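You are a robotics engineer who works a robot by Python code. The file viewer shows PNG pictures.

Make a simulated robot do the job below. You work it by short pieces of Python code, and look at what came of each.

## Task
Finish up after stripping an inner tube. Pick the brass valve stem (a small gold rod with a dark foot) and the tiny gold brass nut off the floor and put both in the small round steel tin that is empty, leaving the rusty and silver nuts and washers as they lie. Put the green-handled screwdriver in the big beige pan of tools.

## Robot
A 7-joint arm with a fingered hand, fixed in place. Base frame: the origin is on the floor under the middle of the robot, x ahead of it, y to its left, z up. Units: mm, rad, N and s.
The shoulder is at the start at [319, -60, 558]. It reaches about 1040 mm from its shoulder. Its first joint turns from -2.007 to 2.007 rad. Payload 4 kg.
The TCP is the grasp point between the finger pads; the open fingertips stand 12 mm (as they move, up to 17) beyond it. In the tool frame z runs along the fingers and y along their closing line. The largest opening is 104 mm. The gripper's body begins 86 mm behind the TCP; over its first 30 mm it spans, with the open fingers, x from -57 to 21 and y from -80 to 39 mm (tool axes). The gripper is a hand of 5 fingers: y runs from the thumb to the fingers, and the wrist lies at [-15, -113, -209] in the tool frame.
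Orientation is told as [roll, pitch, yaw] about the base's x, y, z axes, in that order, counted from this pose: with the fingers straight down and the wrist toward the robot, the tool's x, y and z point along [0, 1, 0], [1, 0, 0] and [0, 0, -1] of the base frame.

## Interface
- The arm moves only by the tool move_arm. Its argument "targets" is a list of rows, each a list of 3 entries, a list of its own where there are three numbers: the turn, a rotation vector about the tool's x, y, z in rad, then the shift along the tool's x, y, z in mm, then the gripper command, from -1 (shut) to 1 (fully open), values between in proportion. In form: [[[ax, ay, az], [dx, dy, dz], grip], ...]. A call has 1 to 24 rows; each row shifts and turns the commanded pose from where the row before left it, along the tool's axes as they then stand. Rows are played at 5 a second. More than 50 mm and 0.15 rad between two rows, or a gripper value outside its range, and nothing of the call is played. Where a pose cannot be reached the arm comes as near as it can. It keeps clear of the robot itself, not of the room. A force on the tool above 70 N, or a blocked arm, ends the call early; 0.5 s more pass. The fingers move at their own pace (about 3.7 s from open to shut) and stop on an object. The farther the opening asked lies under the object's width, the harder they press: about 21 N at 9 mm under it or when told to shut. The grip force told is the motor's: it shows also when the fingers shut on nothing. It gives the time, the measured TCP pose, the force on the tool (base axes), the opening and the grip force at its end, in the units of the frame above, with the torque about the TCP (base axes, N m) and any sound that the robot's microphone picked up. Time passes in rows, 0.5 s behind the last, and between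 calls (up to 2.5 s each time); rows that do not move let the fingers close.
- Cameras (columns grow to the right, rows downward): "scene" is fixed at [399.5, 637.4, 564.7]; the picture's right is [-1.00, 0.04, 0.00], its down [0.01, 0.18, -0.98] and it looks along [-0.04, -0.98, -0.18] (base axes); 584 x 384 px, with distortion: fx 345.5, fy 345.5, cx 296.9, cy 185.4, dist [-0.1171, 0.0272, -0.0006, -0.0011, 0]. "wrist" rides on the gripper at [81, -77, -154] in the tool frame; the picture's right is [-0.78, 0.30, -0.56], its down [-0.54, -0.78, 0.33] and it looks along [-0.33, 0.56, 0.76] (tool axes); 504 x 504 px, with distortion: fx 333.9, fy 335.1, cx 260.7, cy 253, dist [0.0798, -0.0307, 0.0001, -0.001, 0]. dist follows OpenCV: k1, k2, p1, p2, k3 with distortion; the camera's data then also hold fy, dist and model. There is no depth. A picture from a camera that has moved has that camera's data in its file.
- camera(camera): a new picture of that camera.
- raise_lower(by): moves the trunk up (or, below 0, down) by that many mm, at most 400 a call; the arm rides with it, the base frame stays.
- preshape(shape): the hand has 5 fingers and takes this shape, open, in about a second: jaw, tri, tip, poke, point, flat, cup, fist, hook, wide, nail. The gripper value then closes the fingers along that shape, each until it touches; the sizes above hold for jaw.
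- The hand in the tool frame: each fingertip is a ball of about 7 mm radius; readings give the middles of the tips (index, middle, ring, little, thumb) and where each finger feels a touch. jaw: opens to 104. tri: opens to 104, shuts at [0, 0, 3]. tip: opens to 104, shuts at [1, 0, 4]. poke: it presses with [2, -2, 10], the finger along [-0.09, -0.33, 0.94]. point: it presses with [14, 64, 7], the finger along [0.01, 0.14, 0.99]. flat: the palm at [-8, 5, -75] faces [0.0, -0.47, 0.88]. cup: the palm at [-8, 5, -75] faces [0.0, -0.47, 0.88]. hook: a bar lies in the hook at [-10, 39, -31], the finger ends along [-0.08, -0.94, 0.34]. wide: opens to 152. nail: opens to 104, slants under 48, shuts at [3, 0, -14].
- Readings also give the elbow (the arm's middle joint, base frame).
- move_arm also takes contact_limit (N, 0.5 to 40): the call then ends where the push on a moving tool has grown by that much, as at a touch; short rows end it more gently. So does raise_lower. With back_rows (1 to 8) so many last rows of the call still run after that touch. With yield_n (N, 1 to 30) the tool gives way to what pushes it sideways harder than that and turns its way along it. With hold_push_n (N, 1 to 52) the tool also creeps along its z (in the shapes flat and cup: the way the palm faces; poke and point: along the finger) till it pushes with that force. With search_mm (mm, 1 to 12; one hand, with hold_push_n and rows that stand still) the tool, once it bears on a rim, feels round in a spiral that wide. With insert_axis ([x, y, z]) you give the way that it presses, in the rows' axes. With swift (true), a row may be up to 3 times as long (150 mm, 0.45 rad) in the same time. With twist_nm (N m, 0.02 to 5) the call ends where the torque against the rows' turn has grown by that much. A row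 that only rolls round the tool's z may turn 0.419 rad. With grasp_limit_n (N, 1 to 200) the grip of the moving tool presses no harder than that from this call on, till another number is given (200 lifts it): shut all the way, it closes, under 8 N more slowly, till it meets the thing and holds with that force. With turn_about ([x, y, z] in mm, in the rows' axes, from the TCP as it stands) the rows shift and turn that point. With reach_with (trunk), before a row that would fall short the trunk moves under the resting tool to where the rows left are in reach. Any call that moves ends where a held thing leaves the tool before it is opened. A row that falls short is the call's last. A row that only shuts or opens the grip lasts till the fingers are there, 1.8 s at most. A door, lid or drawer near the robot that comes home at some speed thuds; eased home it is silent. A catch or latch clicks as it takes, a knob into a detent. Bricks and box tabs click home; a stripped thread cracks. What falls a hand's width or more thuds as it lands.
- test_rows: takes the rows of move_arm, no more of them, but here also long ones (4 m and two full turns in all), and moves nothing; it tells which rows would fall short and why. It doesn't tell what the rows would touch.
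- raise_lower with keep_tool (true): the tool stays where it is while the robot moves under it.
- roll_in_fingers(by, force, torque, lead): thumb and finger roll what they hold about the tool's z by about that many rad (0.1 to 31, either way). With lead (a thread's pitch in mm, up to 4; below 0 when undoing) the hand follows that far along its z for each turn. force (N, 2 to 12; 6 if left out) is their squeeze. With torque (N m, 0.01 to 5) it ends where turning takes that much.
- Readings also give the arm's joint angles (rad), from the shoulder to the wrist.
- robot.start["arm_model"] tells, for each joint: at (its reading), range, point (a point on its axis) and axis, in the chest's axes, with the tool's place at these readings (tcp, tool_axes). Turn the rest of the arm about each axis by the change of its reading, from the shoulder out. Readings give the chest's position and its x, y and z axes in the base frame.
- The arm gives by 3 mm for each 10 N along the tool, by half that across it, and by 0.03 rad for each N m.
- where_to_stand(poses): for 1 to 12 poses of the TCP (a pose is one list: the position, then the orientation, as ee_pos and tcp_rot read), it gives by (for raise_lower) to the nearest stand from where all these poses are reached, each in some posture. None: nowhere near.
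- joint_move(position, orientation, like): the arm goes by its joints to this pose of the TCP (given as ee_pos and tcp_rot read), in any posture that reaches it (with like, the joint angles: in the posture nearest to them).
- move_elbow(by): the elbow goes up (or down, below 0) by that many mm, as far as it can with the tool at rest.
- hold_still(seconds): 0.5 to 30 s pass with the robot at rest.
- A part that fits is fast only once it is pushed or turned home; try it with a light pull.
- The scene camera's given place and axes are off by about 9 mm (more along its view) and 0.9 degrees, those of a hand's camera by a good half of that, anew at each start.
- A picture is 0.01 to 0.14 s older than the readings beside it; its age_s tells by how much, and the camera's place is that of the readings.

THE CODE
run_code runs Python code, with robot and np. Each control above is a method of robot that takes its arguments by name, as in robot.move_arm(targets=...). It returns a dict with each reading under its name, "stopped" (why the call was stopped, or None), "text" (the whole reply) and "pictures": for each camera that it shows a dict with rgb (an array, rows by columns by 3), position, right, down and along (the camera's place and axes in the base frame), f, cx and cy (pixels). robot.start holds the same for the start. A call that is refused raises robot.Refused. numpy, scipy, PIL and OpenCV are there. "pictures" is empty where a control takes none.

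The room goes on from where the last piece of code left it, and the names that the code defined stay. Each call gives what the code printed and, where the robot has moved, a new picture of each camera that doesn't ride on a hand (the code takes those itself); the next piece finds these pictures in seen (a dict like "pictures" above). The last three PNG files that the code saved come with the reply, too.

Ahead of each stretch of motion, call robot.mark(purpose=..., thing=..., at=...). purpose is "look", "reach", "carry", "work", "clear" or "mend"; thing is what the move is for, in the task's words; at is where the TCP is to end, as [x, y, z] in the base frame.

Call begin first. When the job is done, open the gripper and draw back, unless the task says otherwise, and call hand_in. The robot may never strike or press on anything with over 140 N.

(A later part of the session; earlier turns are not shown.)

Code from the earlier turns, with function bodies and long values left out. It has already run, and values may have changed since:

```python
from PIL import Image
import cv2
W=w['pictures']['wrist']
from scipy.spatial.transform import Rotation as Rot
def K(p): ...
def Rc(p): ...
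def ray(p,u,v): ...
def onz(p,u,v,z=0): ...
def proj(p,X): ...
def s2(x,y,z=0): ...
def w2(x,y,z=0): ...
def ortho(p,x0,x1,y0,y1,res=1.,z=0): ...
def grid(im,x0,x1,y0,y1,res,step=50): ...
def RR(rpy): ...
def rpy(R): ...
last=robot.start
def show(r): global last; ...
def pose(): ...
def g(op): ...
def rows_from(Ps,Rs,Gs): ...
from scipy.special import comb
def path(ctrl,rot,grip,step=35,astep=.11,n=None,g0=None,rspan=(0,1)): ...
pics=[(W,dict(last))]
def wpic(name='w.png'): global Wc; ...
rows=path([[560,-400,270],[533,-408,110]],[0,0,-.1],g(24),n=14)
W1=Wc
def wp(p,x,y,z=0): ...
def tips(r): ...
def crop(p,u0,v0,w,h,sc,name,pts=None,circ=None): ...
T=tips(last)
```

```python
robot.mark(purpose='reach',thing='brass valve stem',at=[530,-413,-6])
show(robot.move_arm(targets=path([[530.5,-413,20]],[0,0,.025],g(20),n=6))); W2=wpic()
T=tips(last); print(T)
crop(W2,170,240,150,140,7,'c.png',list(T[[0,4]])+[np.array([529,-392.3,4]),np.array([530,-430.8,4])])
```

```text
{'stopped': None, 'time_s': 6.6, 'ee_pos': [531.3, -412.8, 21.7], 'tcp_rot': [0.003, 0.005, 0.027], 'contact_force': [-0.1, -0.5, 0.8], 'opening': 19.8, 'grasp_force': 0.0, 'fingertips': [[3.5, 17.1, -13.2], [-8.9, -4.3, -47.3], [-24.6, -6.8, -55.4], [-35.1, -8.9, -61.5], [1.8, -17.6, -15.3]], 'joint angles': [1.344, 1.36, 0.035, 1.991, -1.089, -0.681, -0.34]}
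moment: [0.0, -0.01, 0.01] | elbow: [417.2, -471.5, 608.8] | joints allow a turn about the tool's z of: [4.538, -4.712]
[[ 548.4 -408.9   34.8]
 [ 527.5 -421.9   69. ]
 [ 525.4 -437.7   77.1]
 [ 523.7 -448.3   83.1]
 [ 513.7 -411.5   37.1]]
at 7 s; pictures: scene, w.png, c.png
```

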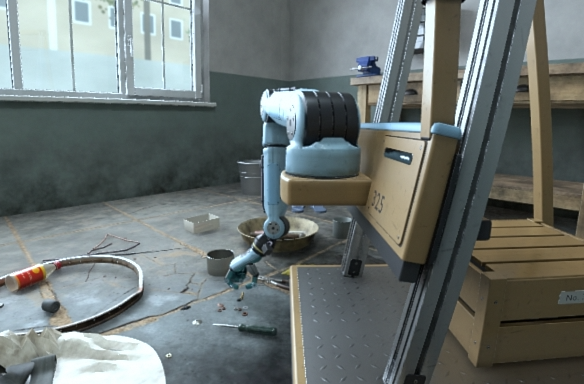

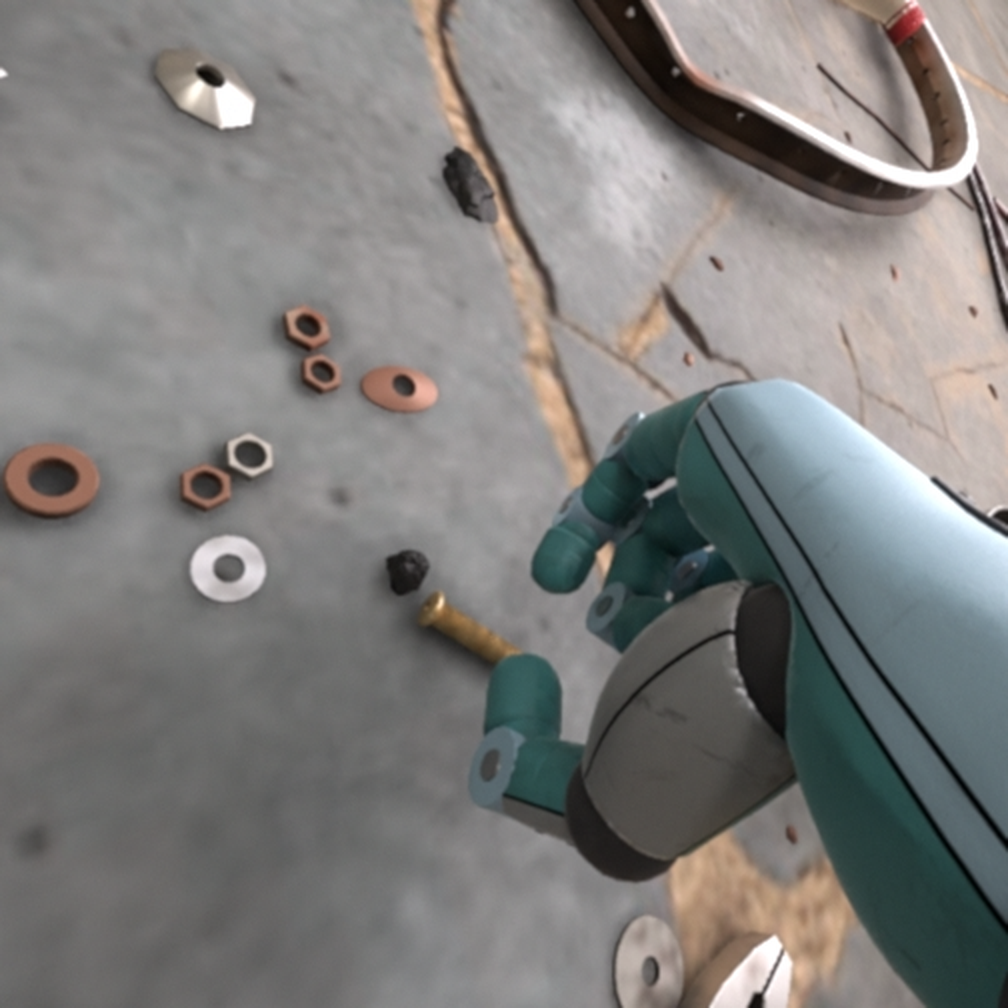

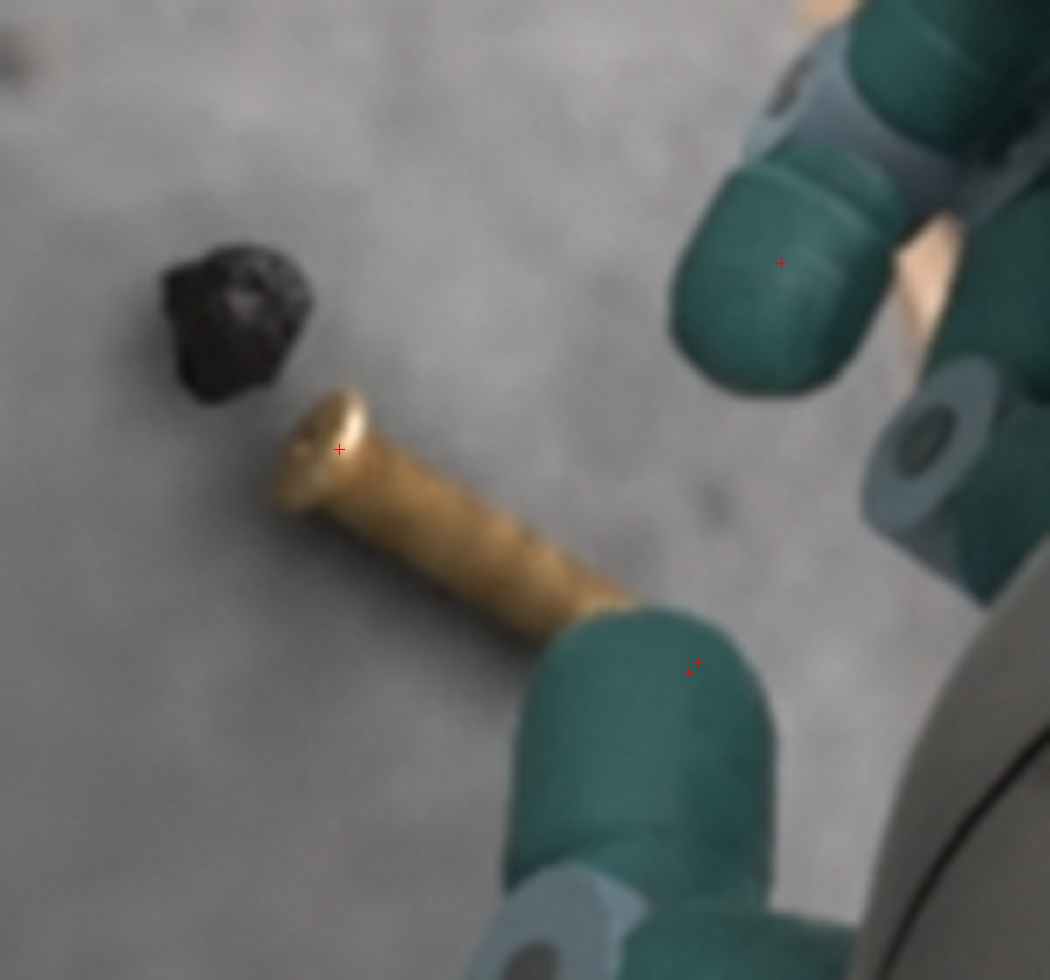

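```python
p,R=pose()
zs=[16,11,6,2,-1,-3,-5,-6.5,-8,-9.5,-11,-12.5]
Ps=[np.array([p[0]+(530-p[0])*min(1,(i+1)/4),p[1]+(-413.2-p[1])*min(1,(i+1)/4),z]) for i,z in enumerate(zs)]
r=show(robot.move_arm(targets=rows_from(Ps,[R]*len(Ps),[g(20)]*len(Ps)),contact_limit=3))
if r['stopped'] and r['ee_pos'][2]<0:
    r=show(robot.move_arm(targets=[[[0,0,0],[0,0,0],-1]]*3,grasp_limit_n=5,hold_push_n=3))
W3=wpic(); T=tips(last); print(T)
crop(W3,190,240,150,140,7,'c.png')
```

```text
{'stopped': "stopped in row 11: the force on the tool changed by as much as was asked; the commanded pose now lies on the row's line, as far along as the tool got", 'time_s': 9.3, 'ee_pos': [529.7, -413.9, -7.0], 'tcp_rot': [0.003, 0.003, 0.027], 'contact_force': [-0.4, 0.7, 1.5], 'opening': 20.1, 'grasp_force': 0.0, 'fingertips': [[2.8, 16.7, -14.3], [-8.9, -4.3, -47.3], [-24.6, -6.8, -55.4], [-35.1, -8.9, -61.5], [1.8, -17.6, -15.3]], 'joint angles': [1.351, 1.428, 0.04, 1.93, -1.087, -0.679, -0.353]}
moment: [-0.01, -0.03, 0.01] | touch: [[5.8, 14.2, -6.9], -, -, -, -] | elbow: [412.8, -475.8, 580.1] | joints allow a turn about the tool's z of: [4.363, -4.712] | stopped in row 11: the force on the tool changed by as much as was asked; the commanded pose now lies on the row's line, as far along as the tool got
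{'stopped': None, 'time_s': 11.3, 'ee_pos': [530.1, -413.3, -7.8], 'tcp_rot': [0.003, 0.003, 0.027], 'contact_force': [-0.5, 0.7, 5.0], 'opening': 3.3, 'grasp_force': 5.0, 'fingertips': [[4.0, 6.0, -13.9], [-9.0, -3.7, -56.2], [-24.8, -7.0, -62.2], [-36.7, -7.0, -68.7], [3.7, -10.3, -15.5]], 'joint angles': [1.353, 1.428, 0.038, 1.93, -1.089, -0.679, -0.354]}
mean force: [0.18, 0.01, 1.88] | moment: [0.02, -0.04, 0.04] | touch: [[3.9, 3.9, -9.9], -, -, -, [2.9, -5.4, -12.9]] | elbow: [412.4, -473.6, 577.6] | joints allow a turn about the tool's z of: [4.363, -4.712]
[[ 536.  -409.2    6.1]
 [ 526.8 -422.6   48.4]
 [ 524.  -438.5   54.3]
 [ 524.3 -450.4   60.8]
 [ 519.8 -409.9    7.7]]
at 11 s; pictures: scene, w.png, c.png
```

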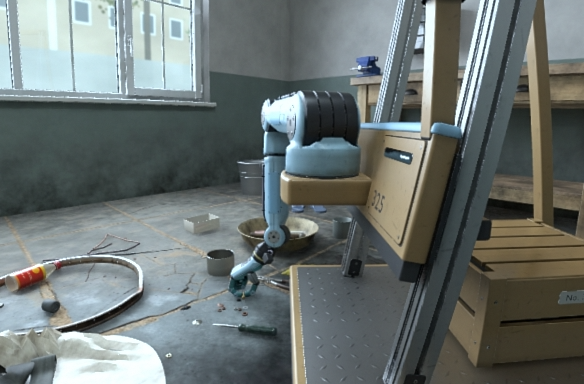

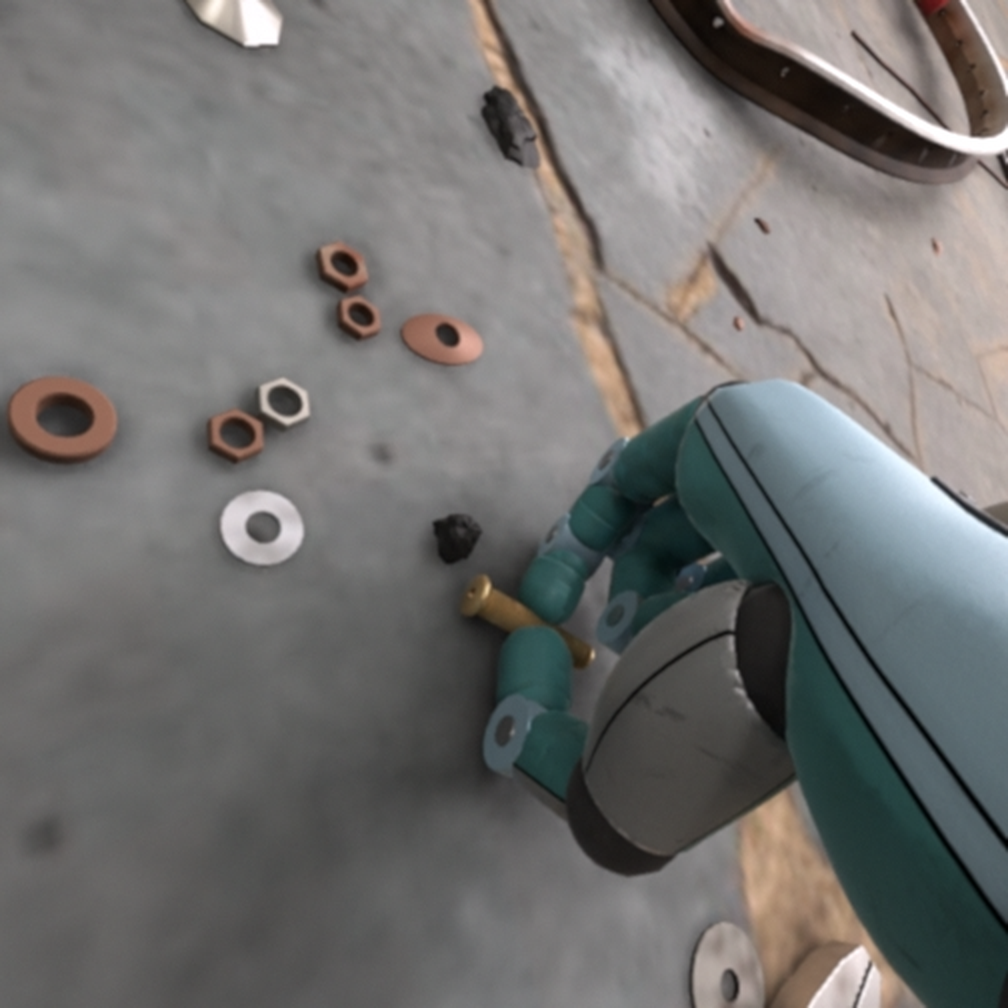

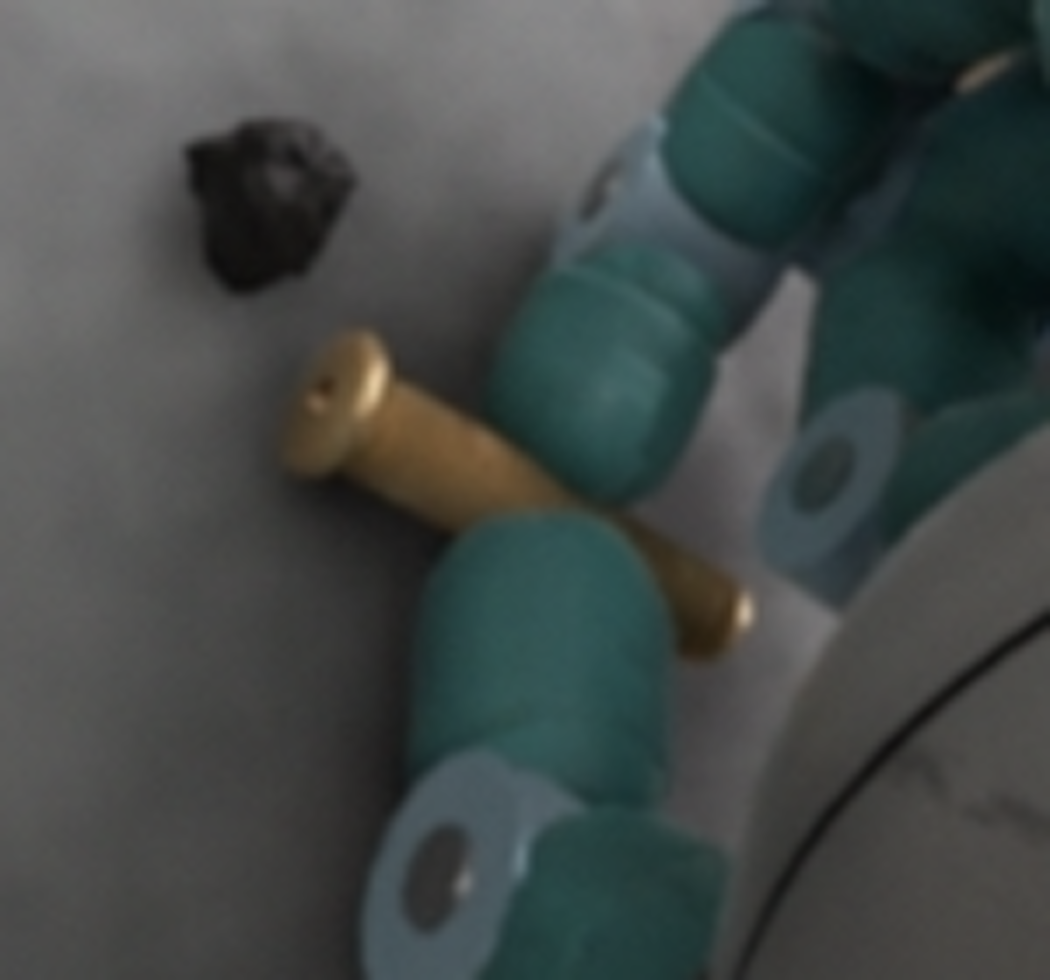

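```python
def tool_on_x(p,rd,u,v,x):
    o,d=ray(p,(u+.5)/2-.5,(v+.5)/2-.5); R=RR(rd['tcp_rot']); o=R.T@(o-rd['ee_pos']); d=R.T@d
    return o+d*(x-o[0])/d[0]
for n,a in dict(thIP=(506,730,14),iDIP=(553,535,12),iPIP=(605,460,14),mDIP=(617,615,-1),rDIP=(690,575,-17)).items(): print(n,tool_on_x(W3,last,*a))
Sc=robot.camera(camera='scene')['pictures']['scene']
p,R=pose()
crop(Sc,215,220,80,90,12,'c0.png',[p+R@np.array([3,y,z]) for y in range(-80,61,20) for z in range(-120,1,20)])
# where would the tin show from candidate way points
Rtc=R.T@Rc(W3); ptc=R.T@(W3['position']-p)
def cam_at(P,rot):
    R=RR(rot); q=dict(W3); M=R@Rtc; q.update(position=np.array(P)+R@ptc,right=M[:,0],down=M[:,1],along=M[:,2]); return q
for P,rot in (([633,-604,110],[0,0,0]),([625,-595,110],[0,0,-.4]),([633,-604,110],[0,0,-.6]),([633,-604,80],[0,0,-.6])):
    q=cam_at(P,rot); print(P,rot,q['position'],2*proj(q,[[633,-604,75],[633,-604,0]]))
robot.mark(purpose='carry',thing='brass valve stem',at=[633,-604,30])
Ps=[p+[0,0,8*i] for i in (1,2,3)]
rows=rows_from(Ps,[R]*3,[-1]*3)
keep=last; last=dict(last); last['ee_pos']=Ps[-1].tolist()
rows+=path([[530,-413,120],[570,-490,125],[630,-598,105]],[0,0,-.4],-1,n=15); last=keep
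show(robot.move_arm(targets=rows)); W4=wpic()
```

```text
thIP [ 14.  -38.1 -32.8]
iDIP [ 12.   16.9 -21.4]
iPIP [ 14.   32.9 -39.3]
mDIP [ -1.   -4.6 -39.7]
rDIP [-17.   15.  -43.3]
[633, -604, 110] [0, 0, 0] [ 555.  -522.1  264.4] [[462.6 649.2]
 [371.2 681.4]]
[625, -595, 110] [0, 0, -0.4] [ 585.1 -489.2  264.4] [[486.5 626.8]
 [393.1 662.4]]
[633, -604, 110] [0, 0, -0.6] [ 614.9 -492.4  264.4] [[462.6 649.2]
 [371.2 681.4]]
[633, -604, 80] [0, 0, -0.6] [ 614.9 -492.4  234.4] [[513.9 631.2]
 [402.9 670.2]]
{'stopped': None, 'time_s': 15.7, 'ee_pos': [628.8, -598.3, 104.6], 'tcp_rot': [0.001, -0.009, -0.404], 'contact_force': [0.9, 1.1, -0.7], 'opening': 1.6, 'grasp_force': 4.8, 'fingertips': [[4.1, 6.1, -13.3], [-8.9, -2.4, -57.0], [-25.2, -5.5, -63.6], [-37.0, -5.2, -69.5], [2.8, -11.1, -14.6]], 'joint angles': [1.381, 1.237, 0.239, 1.672, -1.066, -0.333, 0.157]}
moment: [0.0, 0.02, 0.01] | touch: [[3.7, 0.8, -8.9], -, -, -, [3.4, -4.6, -9.7]] | elbow: [405.6, -463.7, 660.5] | joints allow a turn about the tool's z of: [4.014, 0.0]
at 16 s; pictures: scene, c0.png, w.png
```

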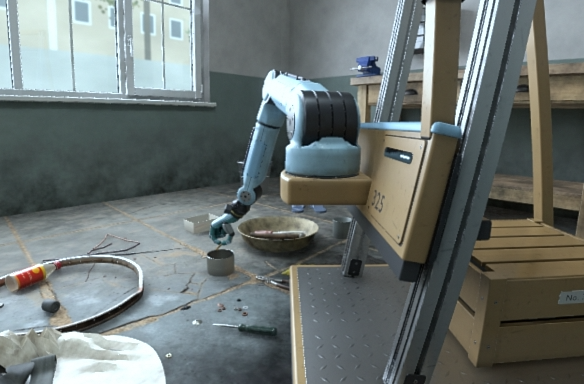

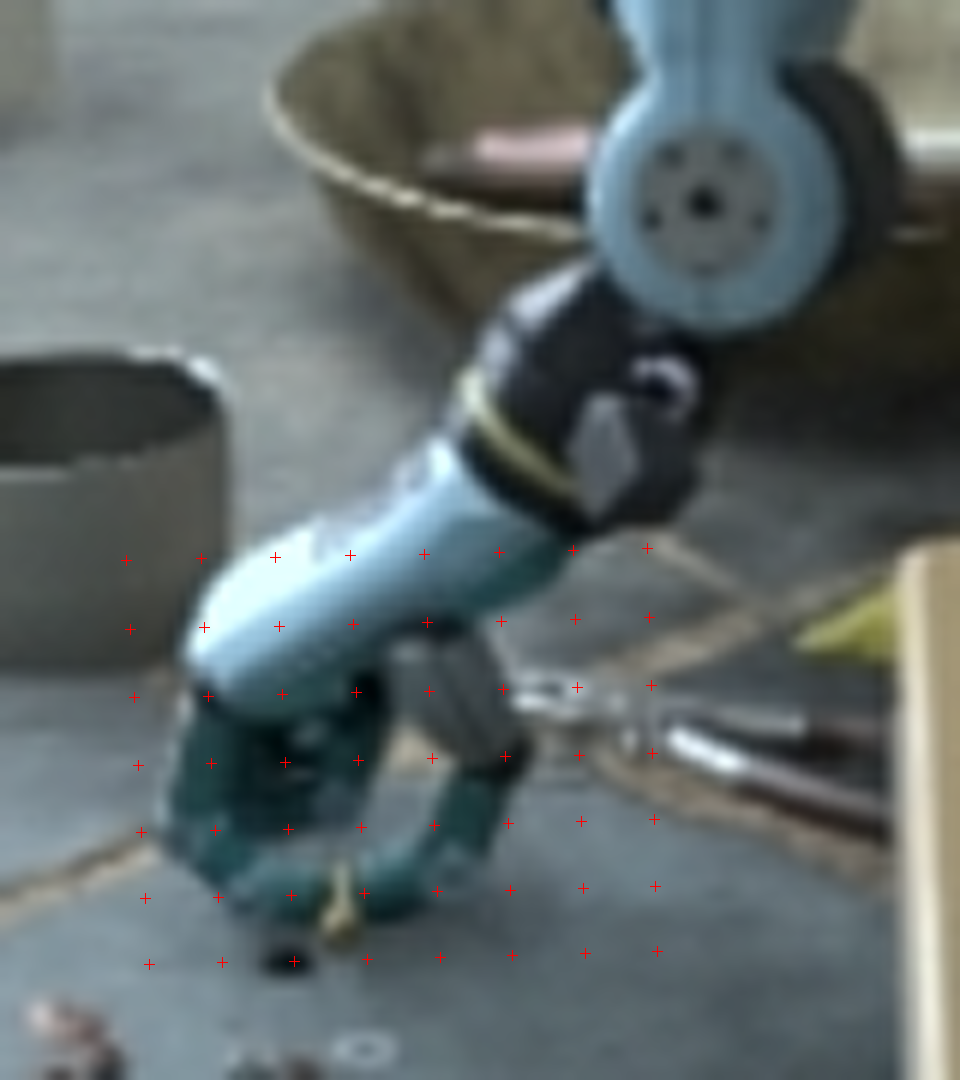

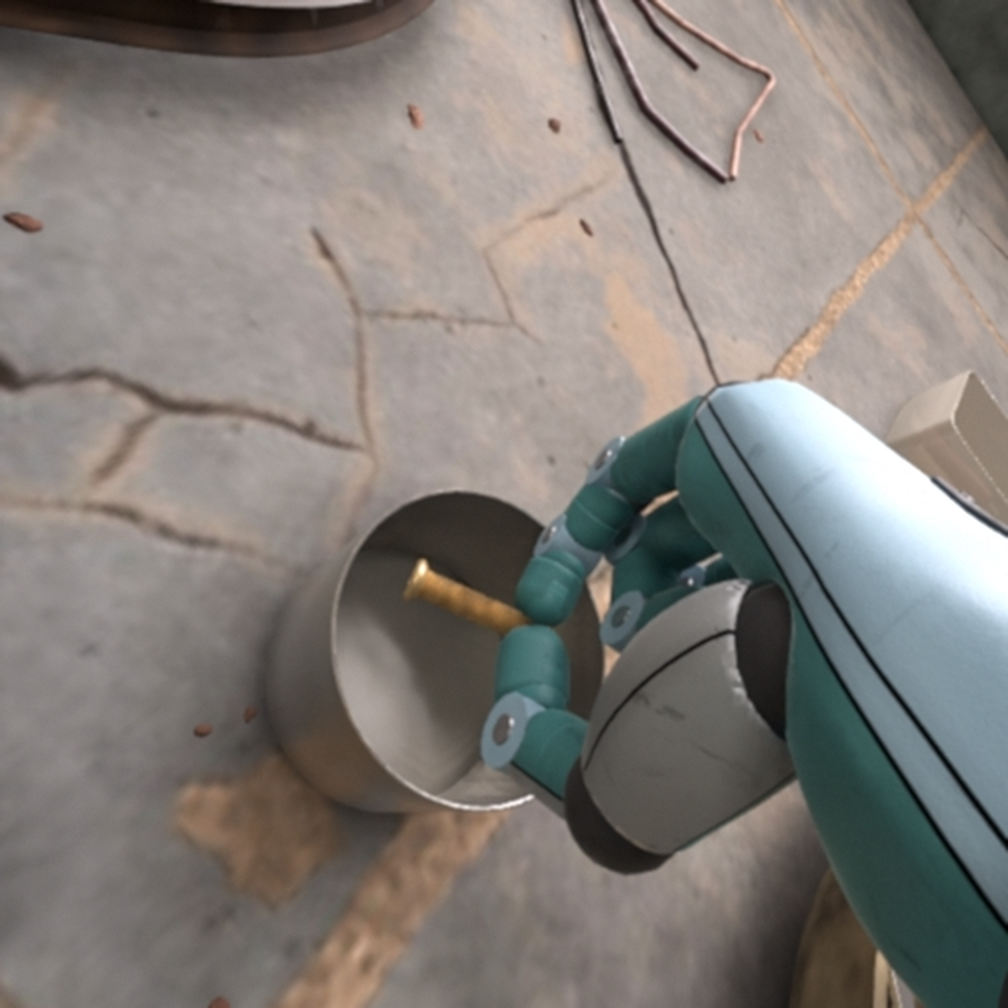

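```python
from scipy.optimize import least_squares
rim4=[(452,491),(400,507),(360,545),(338,590),(333,640),(342,695),(365,742),(400,779),(440,801),(480,807),(520,802),(500,501),(540,523),(603,650)]
rim0=[(604,862),(572,890),(556,950),(666,950),(650,890)]
rimS=[(462,328),(625,320),(543,353),(543,295)]
def res(q):
    P=[wp(W4,u,v,q[2]) for u,v in rim4]+[wp(W,u,v,q[2]) for u,v in rim0]
    return [np.hypot(x[0]-q[0],x[1]-q[1])-q[3] for x in P]
f=least_squares(res,[633,-604,75,51]); print(f.x,f.fun); tin=f.x
print([np.hypot(*(wp(W4,u,v,0)[:2]-tin[:2])) for u,v in [(268,690),(285,755),(330,797),(280,635)]])
print([np.hypot(*(wp(W4,u,v,2)[:2]-tin[:2])) for u,v in [(380,546),(450,787),(478,760)]])
W5=wpic()
def tool_on_z(p,rd,u,v,z):
    o,d=ray(p,(u+.5)/2-.5,(v+.5)/2-.5); R=RR(rd['tcp_rot']); o=R.T@(o-rd['ee_pos']); d=R.T@d
    return o+d*(z-o[2])/d[2]
for z in (-20,-15,-10,-5): print(tool_on_z(W4,last,416,580,z))
Sc=robot.camera(camera='scene')['pictures']['scene']
crop(Sc,195,215,60,65,14,'c0.png')
crop(W5,190,240,150,140,7,'c.png')
```

```text
[ 633.5 -607.3   69.9   50.6] [-0.4 -0.4 -0.2  0.5  0.3  0.5  0.5  0.3  0.2 -0.2  0.2 -1.3 -0.8 -0.9
  2.2 -0.6 -2.   0.7  1.3]
[np.float64(49.83768924446567), np.float64(51.325931716983845), np.float64(51.1849711421769), np.float64(47.912519577533836)]
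[np.float64(51.06143271017254), np.float64(50.12108541440832), np.float64(50.316627043673854)]
[ 39.8 -14.8 -20. ]
[ 38.3 -12.5 -15. ]
[ 36.7 -10.1 -10. ]
[35.2 -7.7 -5. ]
at 16 s; pictures: w.png, c0.png, c.png
```

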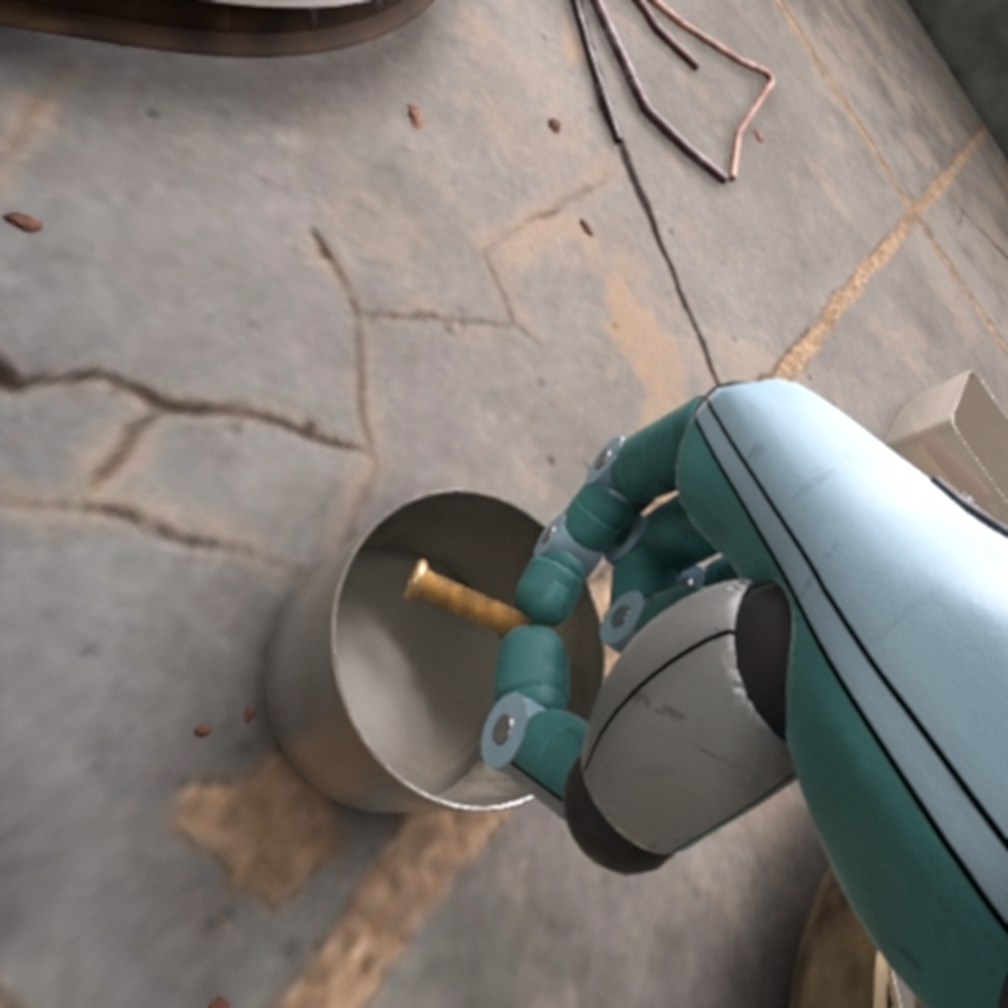

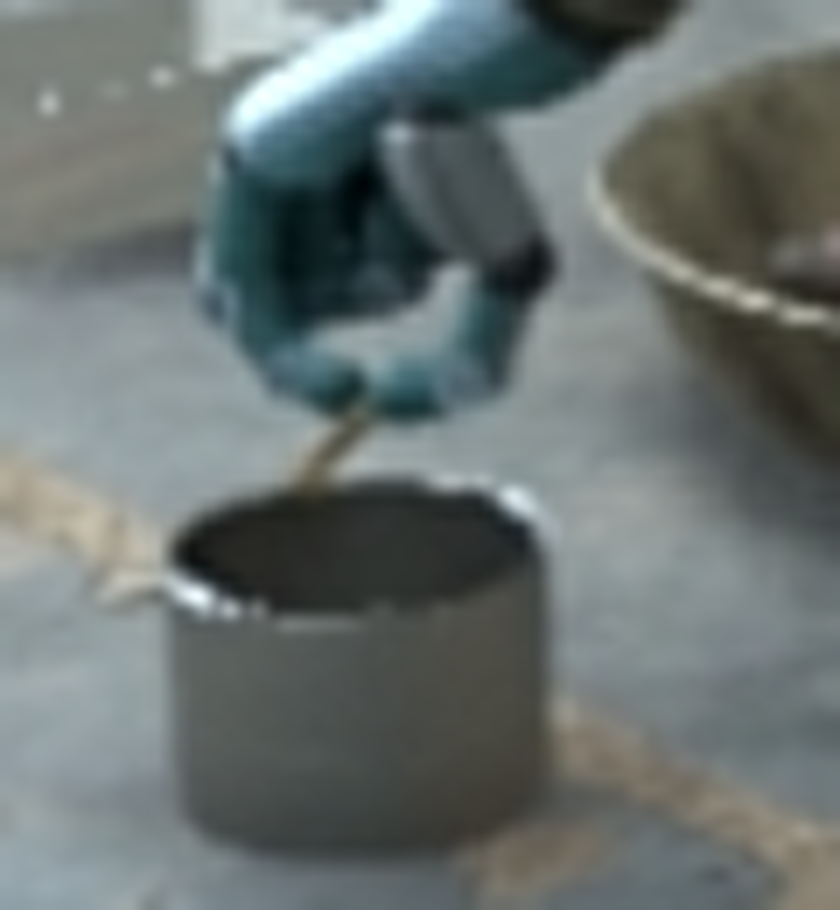

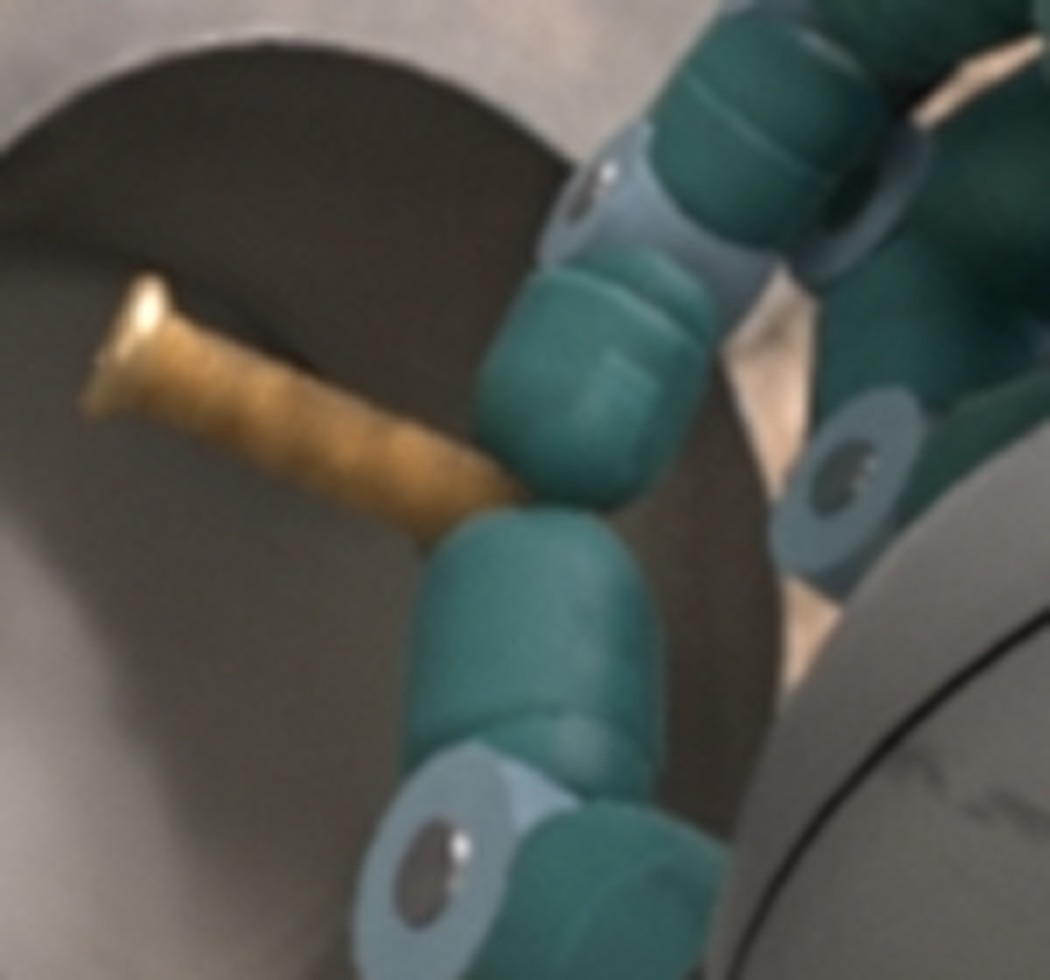

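```python
robot.mark(purpose='carry',thing='brass valve stem',at=[637,-607,37])
r=show(robot.move_arm(targets=path([[637,-607,92],[637,-607,80],[637,-607,37]],[0,0,-.4],-1,n=10),contact_limit=3))
W6=wpic()
Sc=robot.camera(camera='scene')['pictures']['scene']
crop(Sc,195,215,60,65,14,'c0.png')
```

```text
{'stopped': None, 'time_s': 19.3, 'ee_pos': [636.0, -606.5, 37.9], 'tcp_rot': [-0.002, 0.004, -0.402], 'contact_force': [-0.3, -1.7, -0.2], 'opening': 1.6, 'grasp_force': 5.0, 'fingertips': [[4.1, 6.1, -13.3], [-8.9, -2.4, -57.0], [-25.2, -5.5, -63.6], [-37.0, -5.2, -69.5], [2.8, -11.1, -14.6]], 'joint angles': [1.354, 1.393, 0.227, 1.515, -1.082, -0.325, 0.161]}
moment: [-0.01, 0.01, -0.02] | touch: [[3.1, 0.5, -8.4], -, -, -, [2.6, -5.1, -9.9]] | elbow: [420.0, -472.7, 597.0] | joints allow a turn about the tool's z of: [1.396, 0.0]
at 19 s; pictures: scene, w.png, c0.png
```

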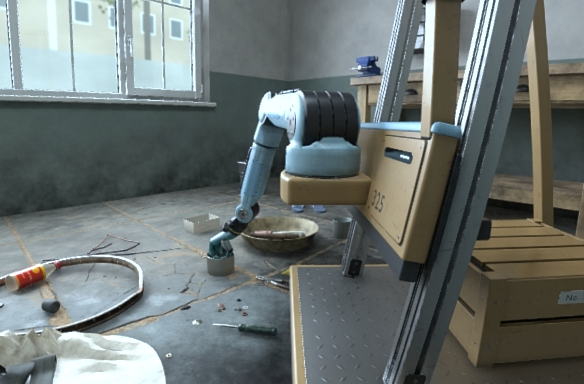

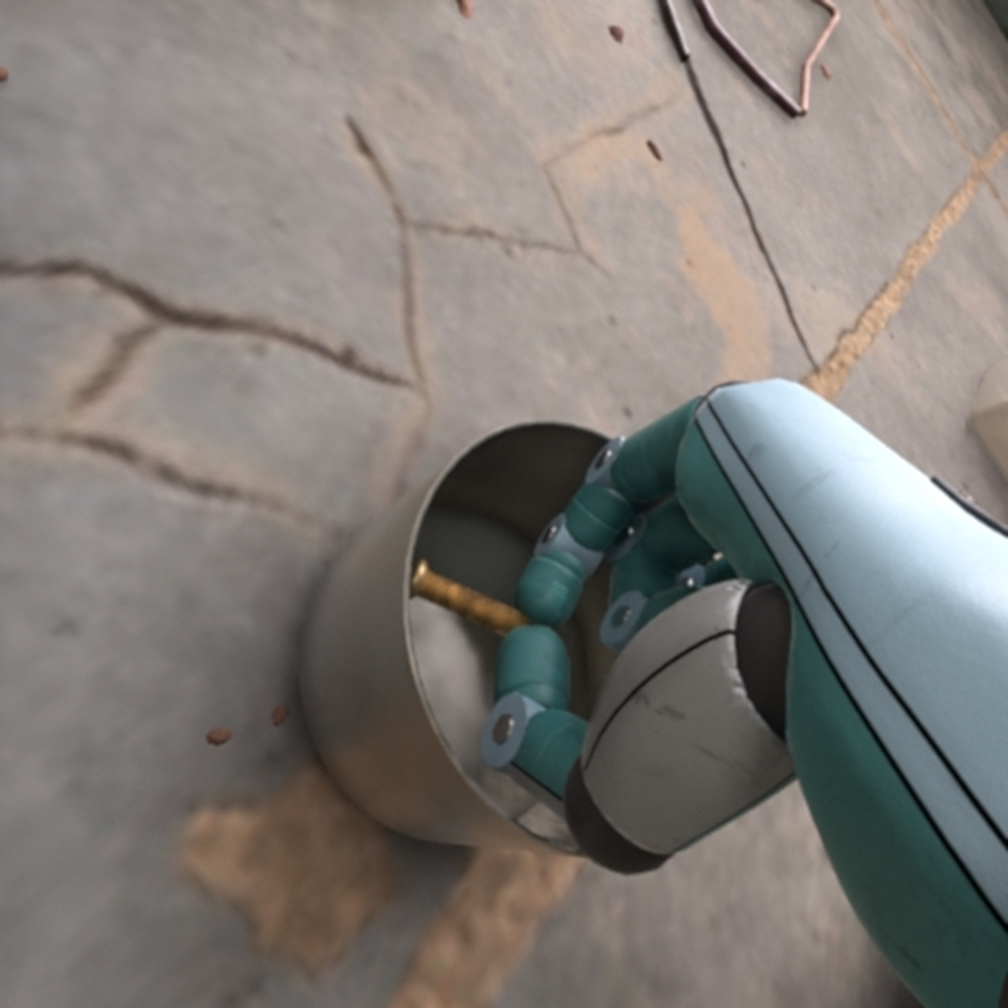

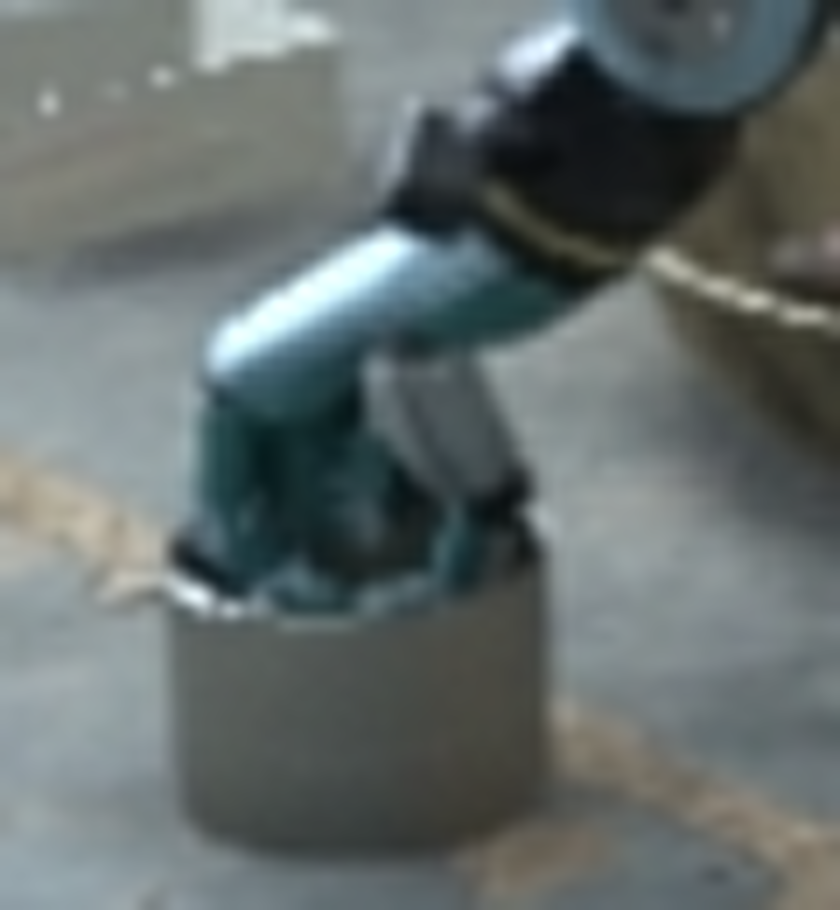

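```python
robot.mark(purpose='clear',thing='brass valve stem',at=[636,-604,105])
rows=[[[0,0,0],[0,0,0],g(13)]]*2+path([[636,-606.5,80],[636,-604,105]],[0,0,-.4],g(13),n=5)
show(robot.move_arm(targets=rows)); W7=wpic()
rows=path([[645,-450,130],[678,-140,140],[678,-108,90]],[0,0,0],g(24),n=18)
print(robot.test_rows(targets=rows)['text'])
```

```text
{'stopped': None, 'time_s': 22.4, 'ee_pos': [636.6, -604.5, 103.8], 'tcp_rot': [-0.001, -0.003, -0.394], 'contact_force': [-0.3, -0.9, -0.5], 'opening': 13.6, 'grasp_force': 0.1, 'fingertips': [[2.7, 13.9, -12.6], [-7.7, -3.7, -47.5], [-24.7, -6.6, -55.0], [-35.6, -7.8, -61.8], [2.3, -14.6, -15.1]], 'joint angles': [1.384, 1.248, 0.26, 1.641, -1.112, -0.302, 0.192]}
moment: [-0.02, 0.0, 0.01] | elbow: [406.2, -465.5, 657.9] | joints allow a turn about the tool's z of: [4.014, 0.0]
every row is in reach
fingertips at the last pose, as now bent (base frame): [[694.0, -105.0, 105.0], [676.0, -116.0, 139.0], [673.0, -133.0, 147.0], [672.0, -144.0, 154.0], [665.0, -106.0, 107.0]]
at 22 s; pictures: scene, w.png
```

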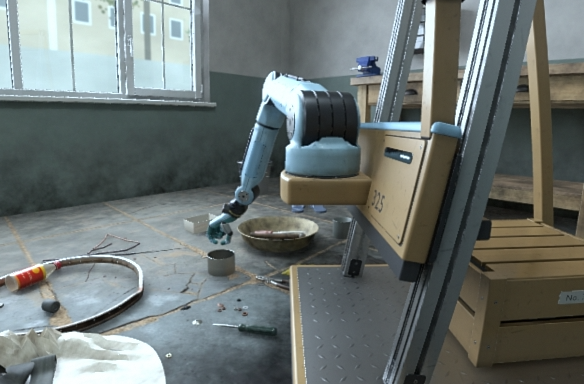

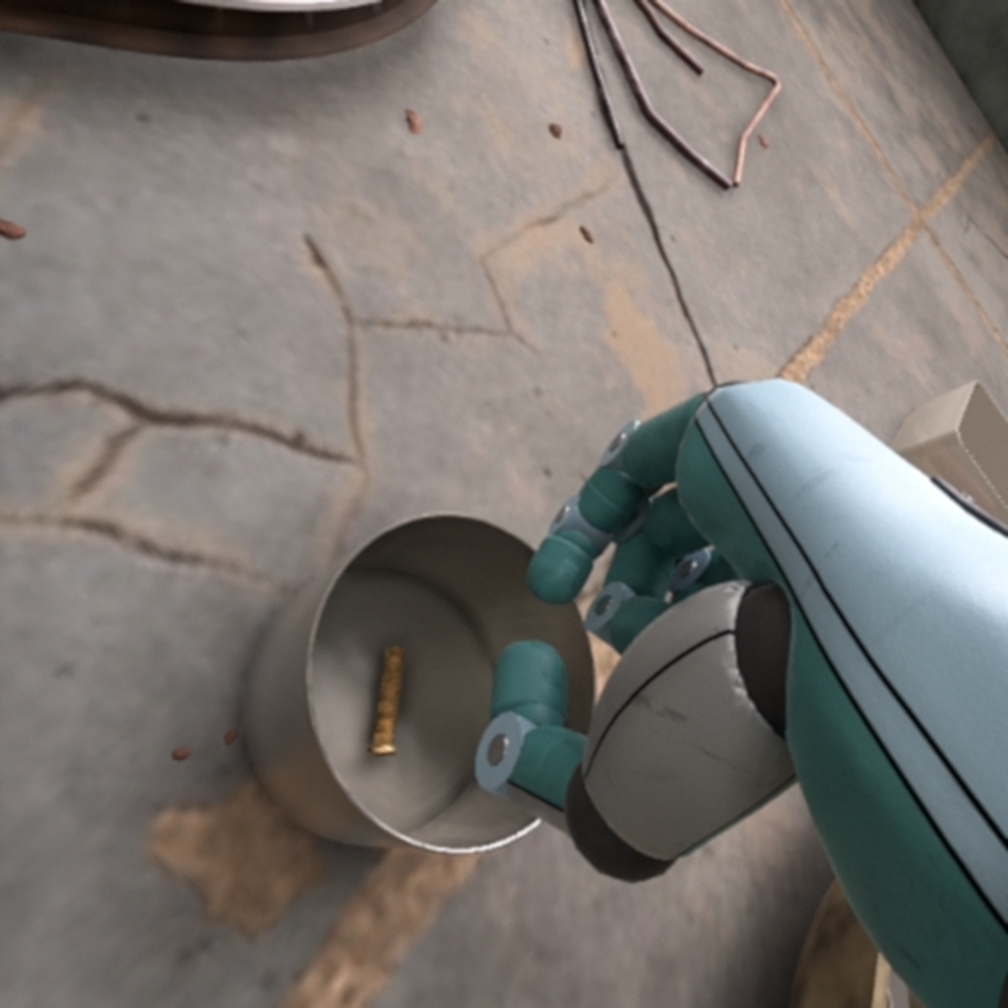

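```python
rows=path([[645,-450,130],[674,-150,135],[676,-108,85]],[0,0,-.6],g(24),n=17)
t=robot.test_rows(targets=rows)['text']; print(t)
if t.startswith('every'):
    robot.mark(purpose='reach',thing='tiny gold brass nut',at=[676,-108,-7])
    show(robot.move_arm(targets=rows)); W8=wpic()
    crop(W8,130,260,140,140,7,'c.png')
```

```text
every row is in reach
fingertips at the last pose, as now bent (base frame): [[691.0, -114.0, 100.0], [670.0, -113.0, 134.0], [658.0, -125.0, 142.0], [651.0, -134.0, 149.0], [667.0, -98.0, 102.0]]
{'stopped': None, 'time_s': 26.4, 'ee_pos': [677.9, -106.8, 86.8], 'tcp_rot': [0.002, 0.005, -0.6], 'contact_force': [0.2, -0.1, -0.2], 'opening': 23.6, 'grasp_force': 0.0, 'fingertips': [[1.9, 19.0, -13.0], [-7.7, -3.7, -47.5], [-24.7, -6.6, -55.0], [-35.6, -7.8, -61.8], [1.2, -19.9, -15.7]], 'joint angles': [0.419, 1.356, 0.34, 2.405, 0.429, -1.318, -0.117]}
moment: [0.03, -0.03, -0.02] | elbow: [710.3, -219.1, 612.9] | joints allow a turn about the tool's z of: [5.411, -6.283]
at 26 s; pictures: scene, w.png, c.png
```

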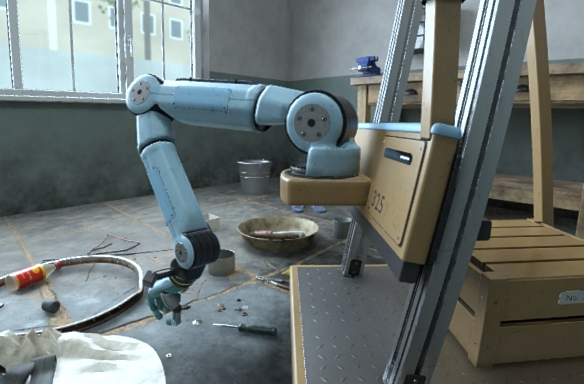

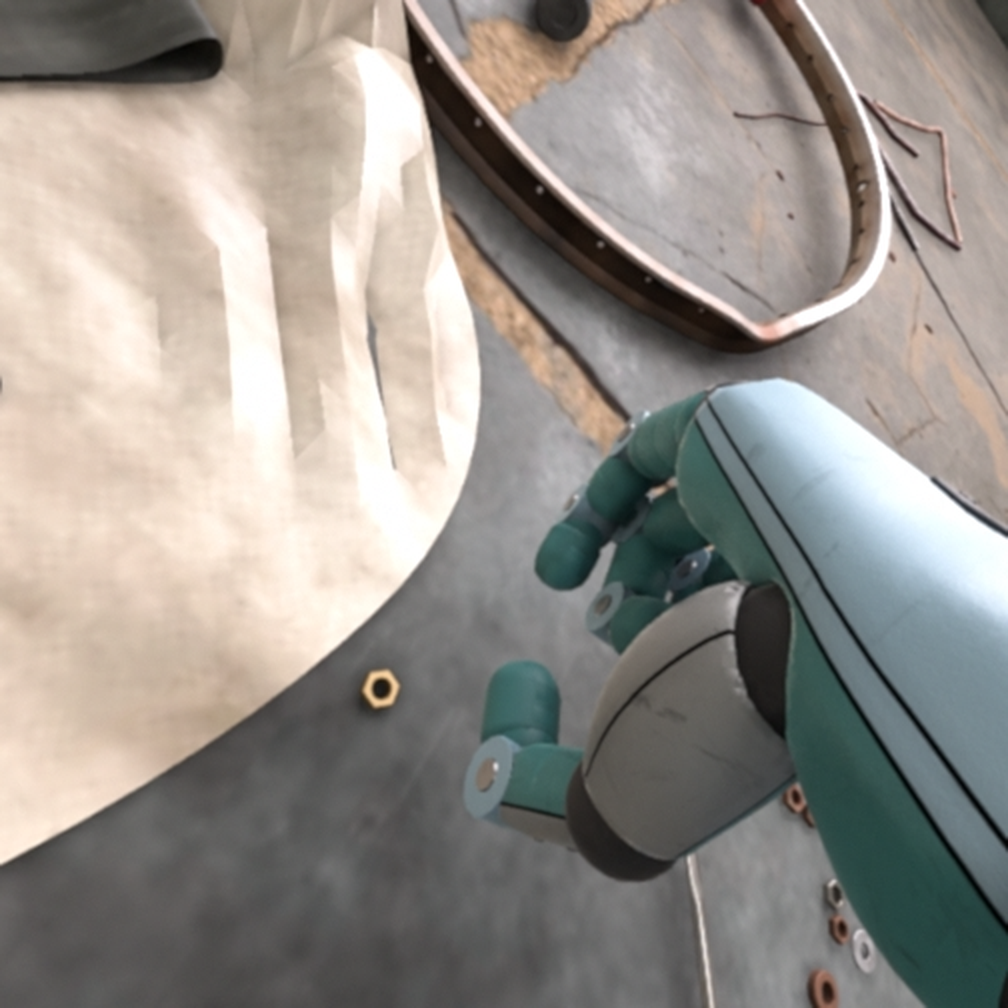

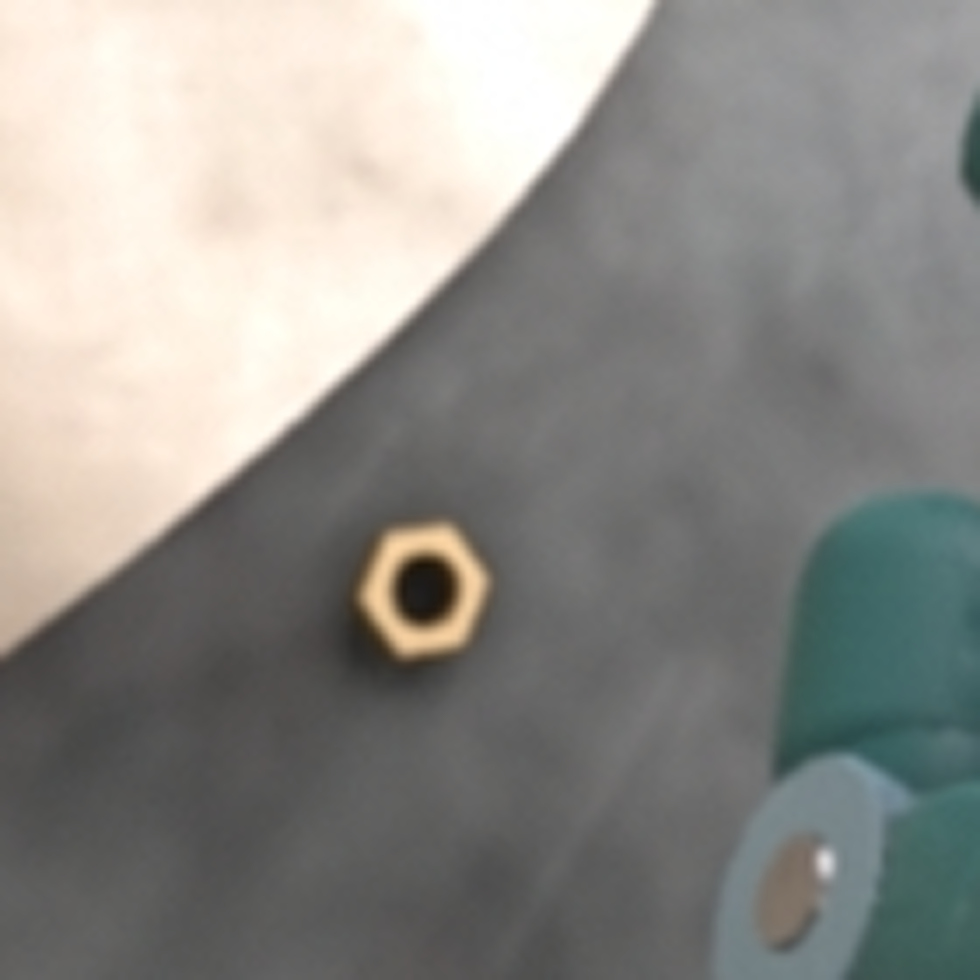

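```python
def cp(p,u0,v0,sc,x,y,z): return onz(p,u0+(x+.5)/sc-.5,v0+(y+.5)/sc-.5,z)
C=np.array([cp(W8,130,260,7,x,y,6) for x,y in [(385,528),(452,520),(492,582),(464,651),(398,660),(358,598)]])
c=C.mean(0); print(C,c,np.linalg.norm(C-c,axis=1))
ang=np.arctan2(*(C-c)[:,[1,0]].T); a0=np.angle(np.exp(6j*ang).sum())/6; print(np.degrees(ang),'flat normals',[round(a0+np.pi/6+k*np.pi/3,3) for k in (-2,-1,0)])
print([wp(W8,x,y,2) for x,y in [(250,716),(330,652),(400,588),(450,520)]])
a=(640,730,-160,-60,.1,)
Image.fromarray(grid(ortho(W8,*a,6),*a,10)).save('o.png')
```

```text
[[ 678.8  -96.     6. ]
 [ 678.6 -103.4    6. ]
 [ 671.7 -106.9    6. ]
 [ 665.4 -102.9    6. ]
 [ 665.8  -95.7    6. ]
 [ 672.4  -92.3    6. ]] [672.1 -99.6   6. ] [7.6 7.5 7.4 7.5 7.4 7.2]
[  27.6  -30.8  -93.4 -153.7  148.9   87.5] flat normals [np.float64(-1.087), np.float64(-0.04), np.float64(1.007)]
[array([670.9, -56. ,   2. ]), array([687.7, -83.9,   2. ]), array([ 708.7, -114.2,    2. ]), array([ 736.6, -141.9,    2. ])]
at 26 s; pictures: o.png
```

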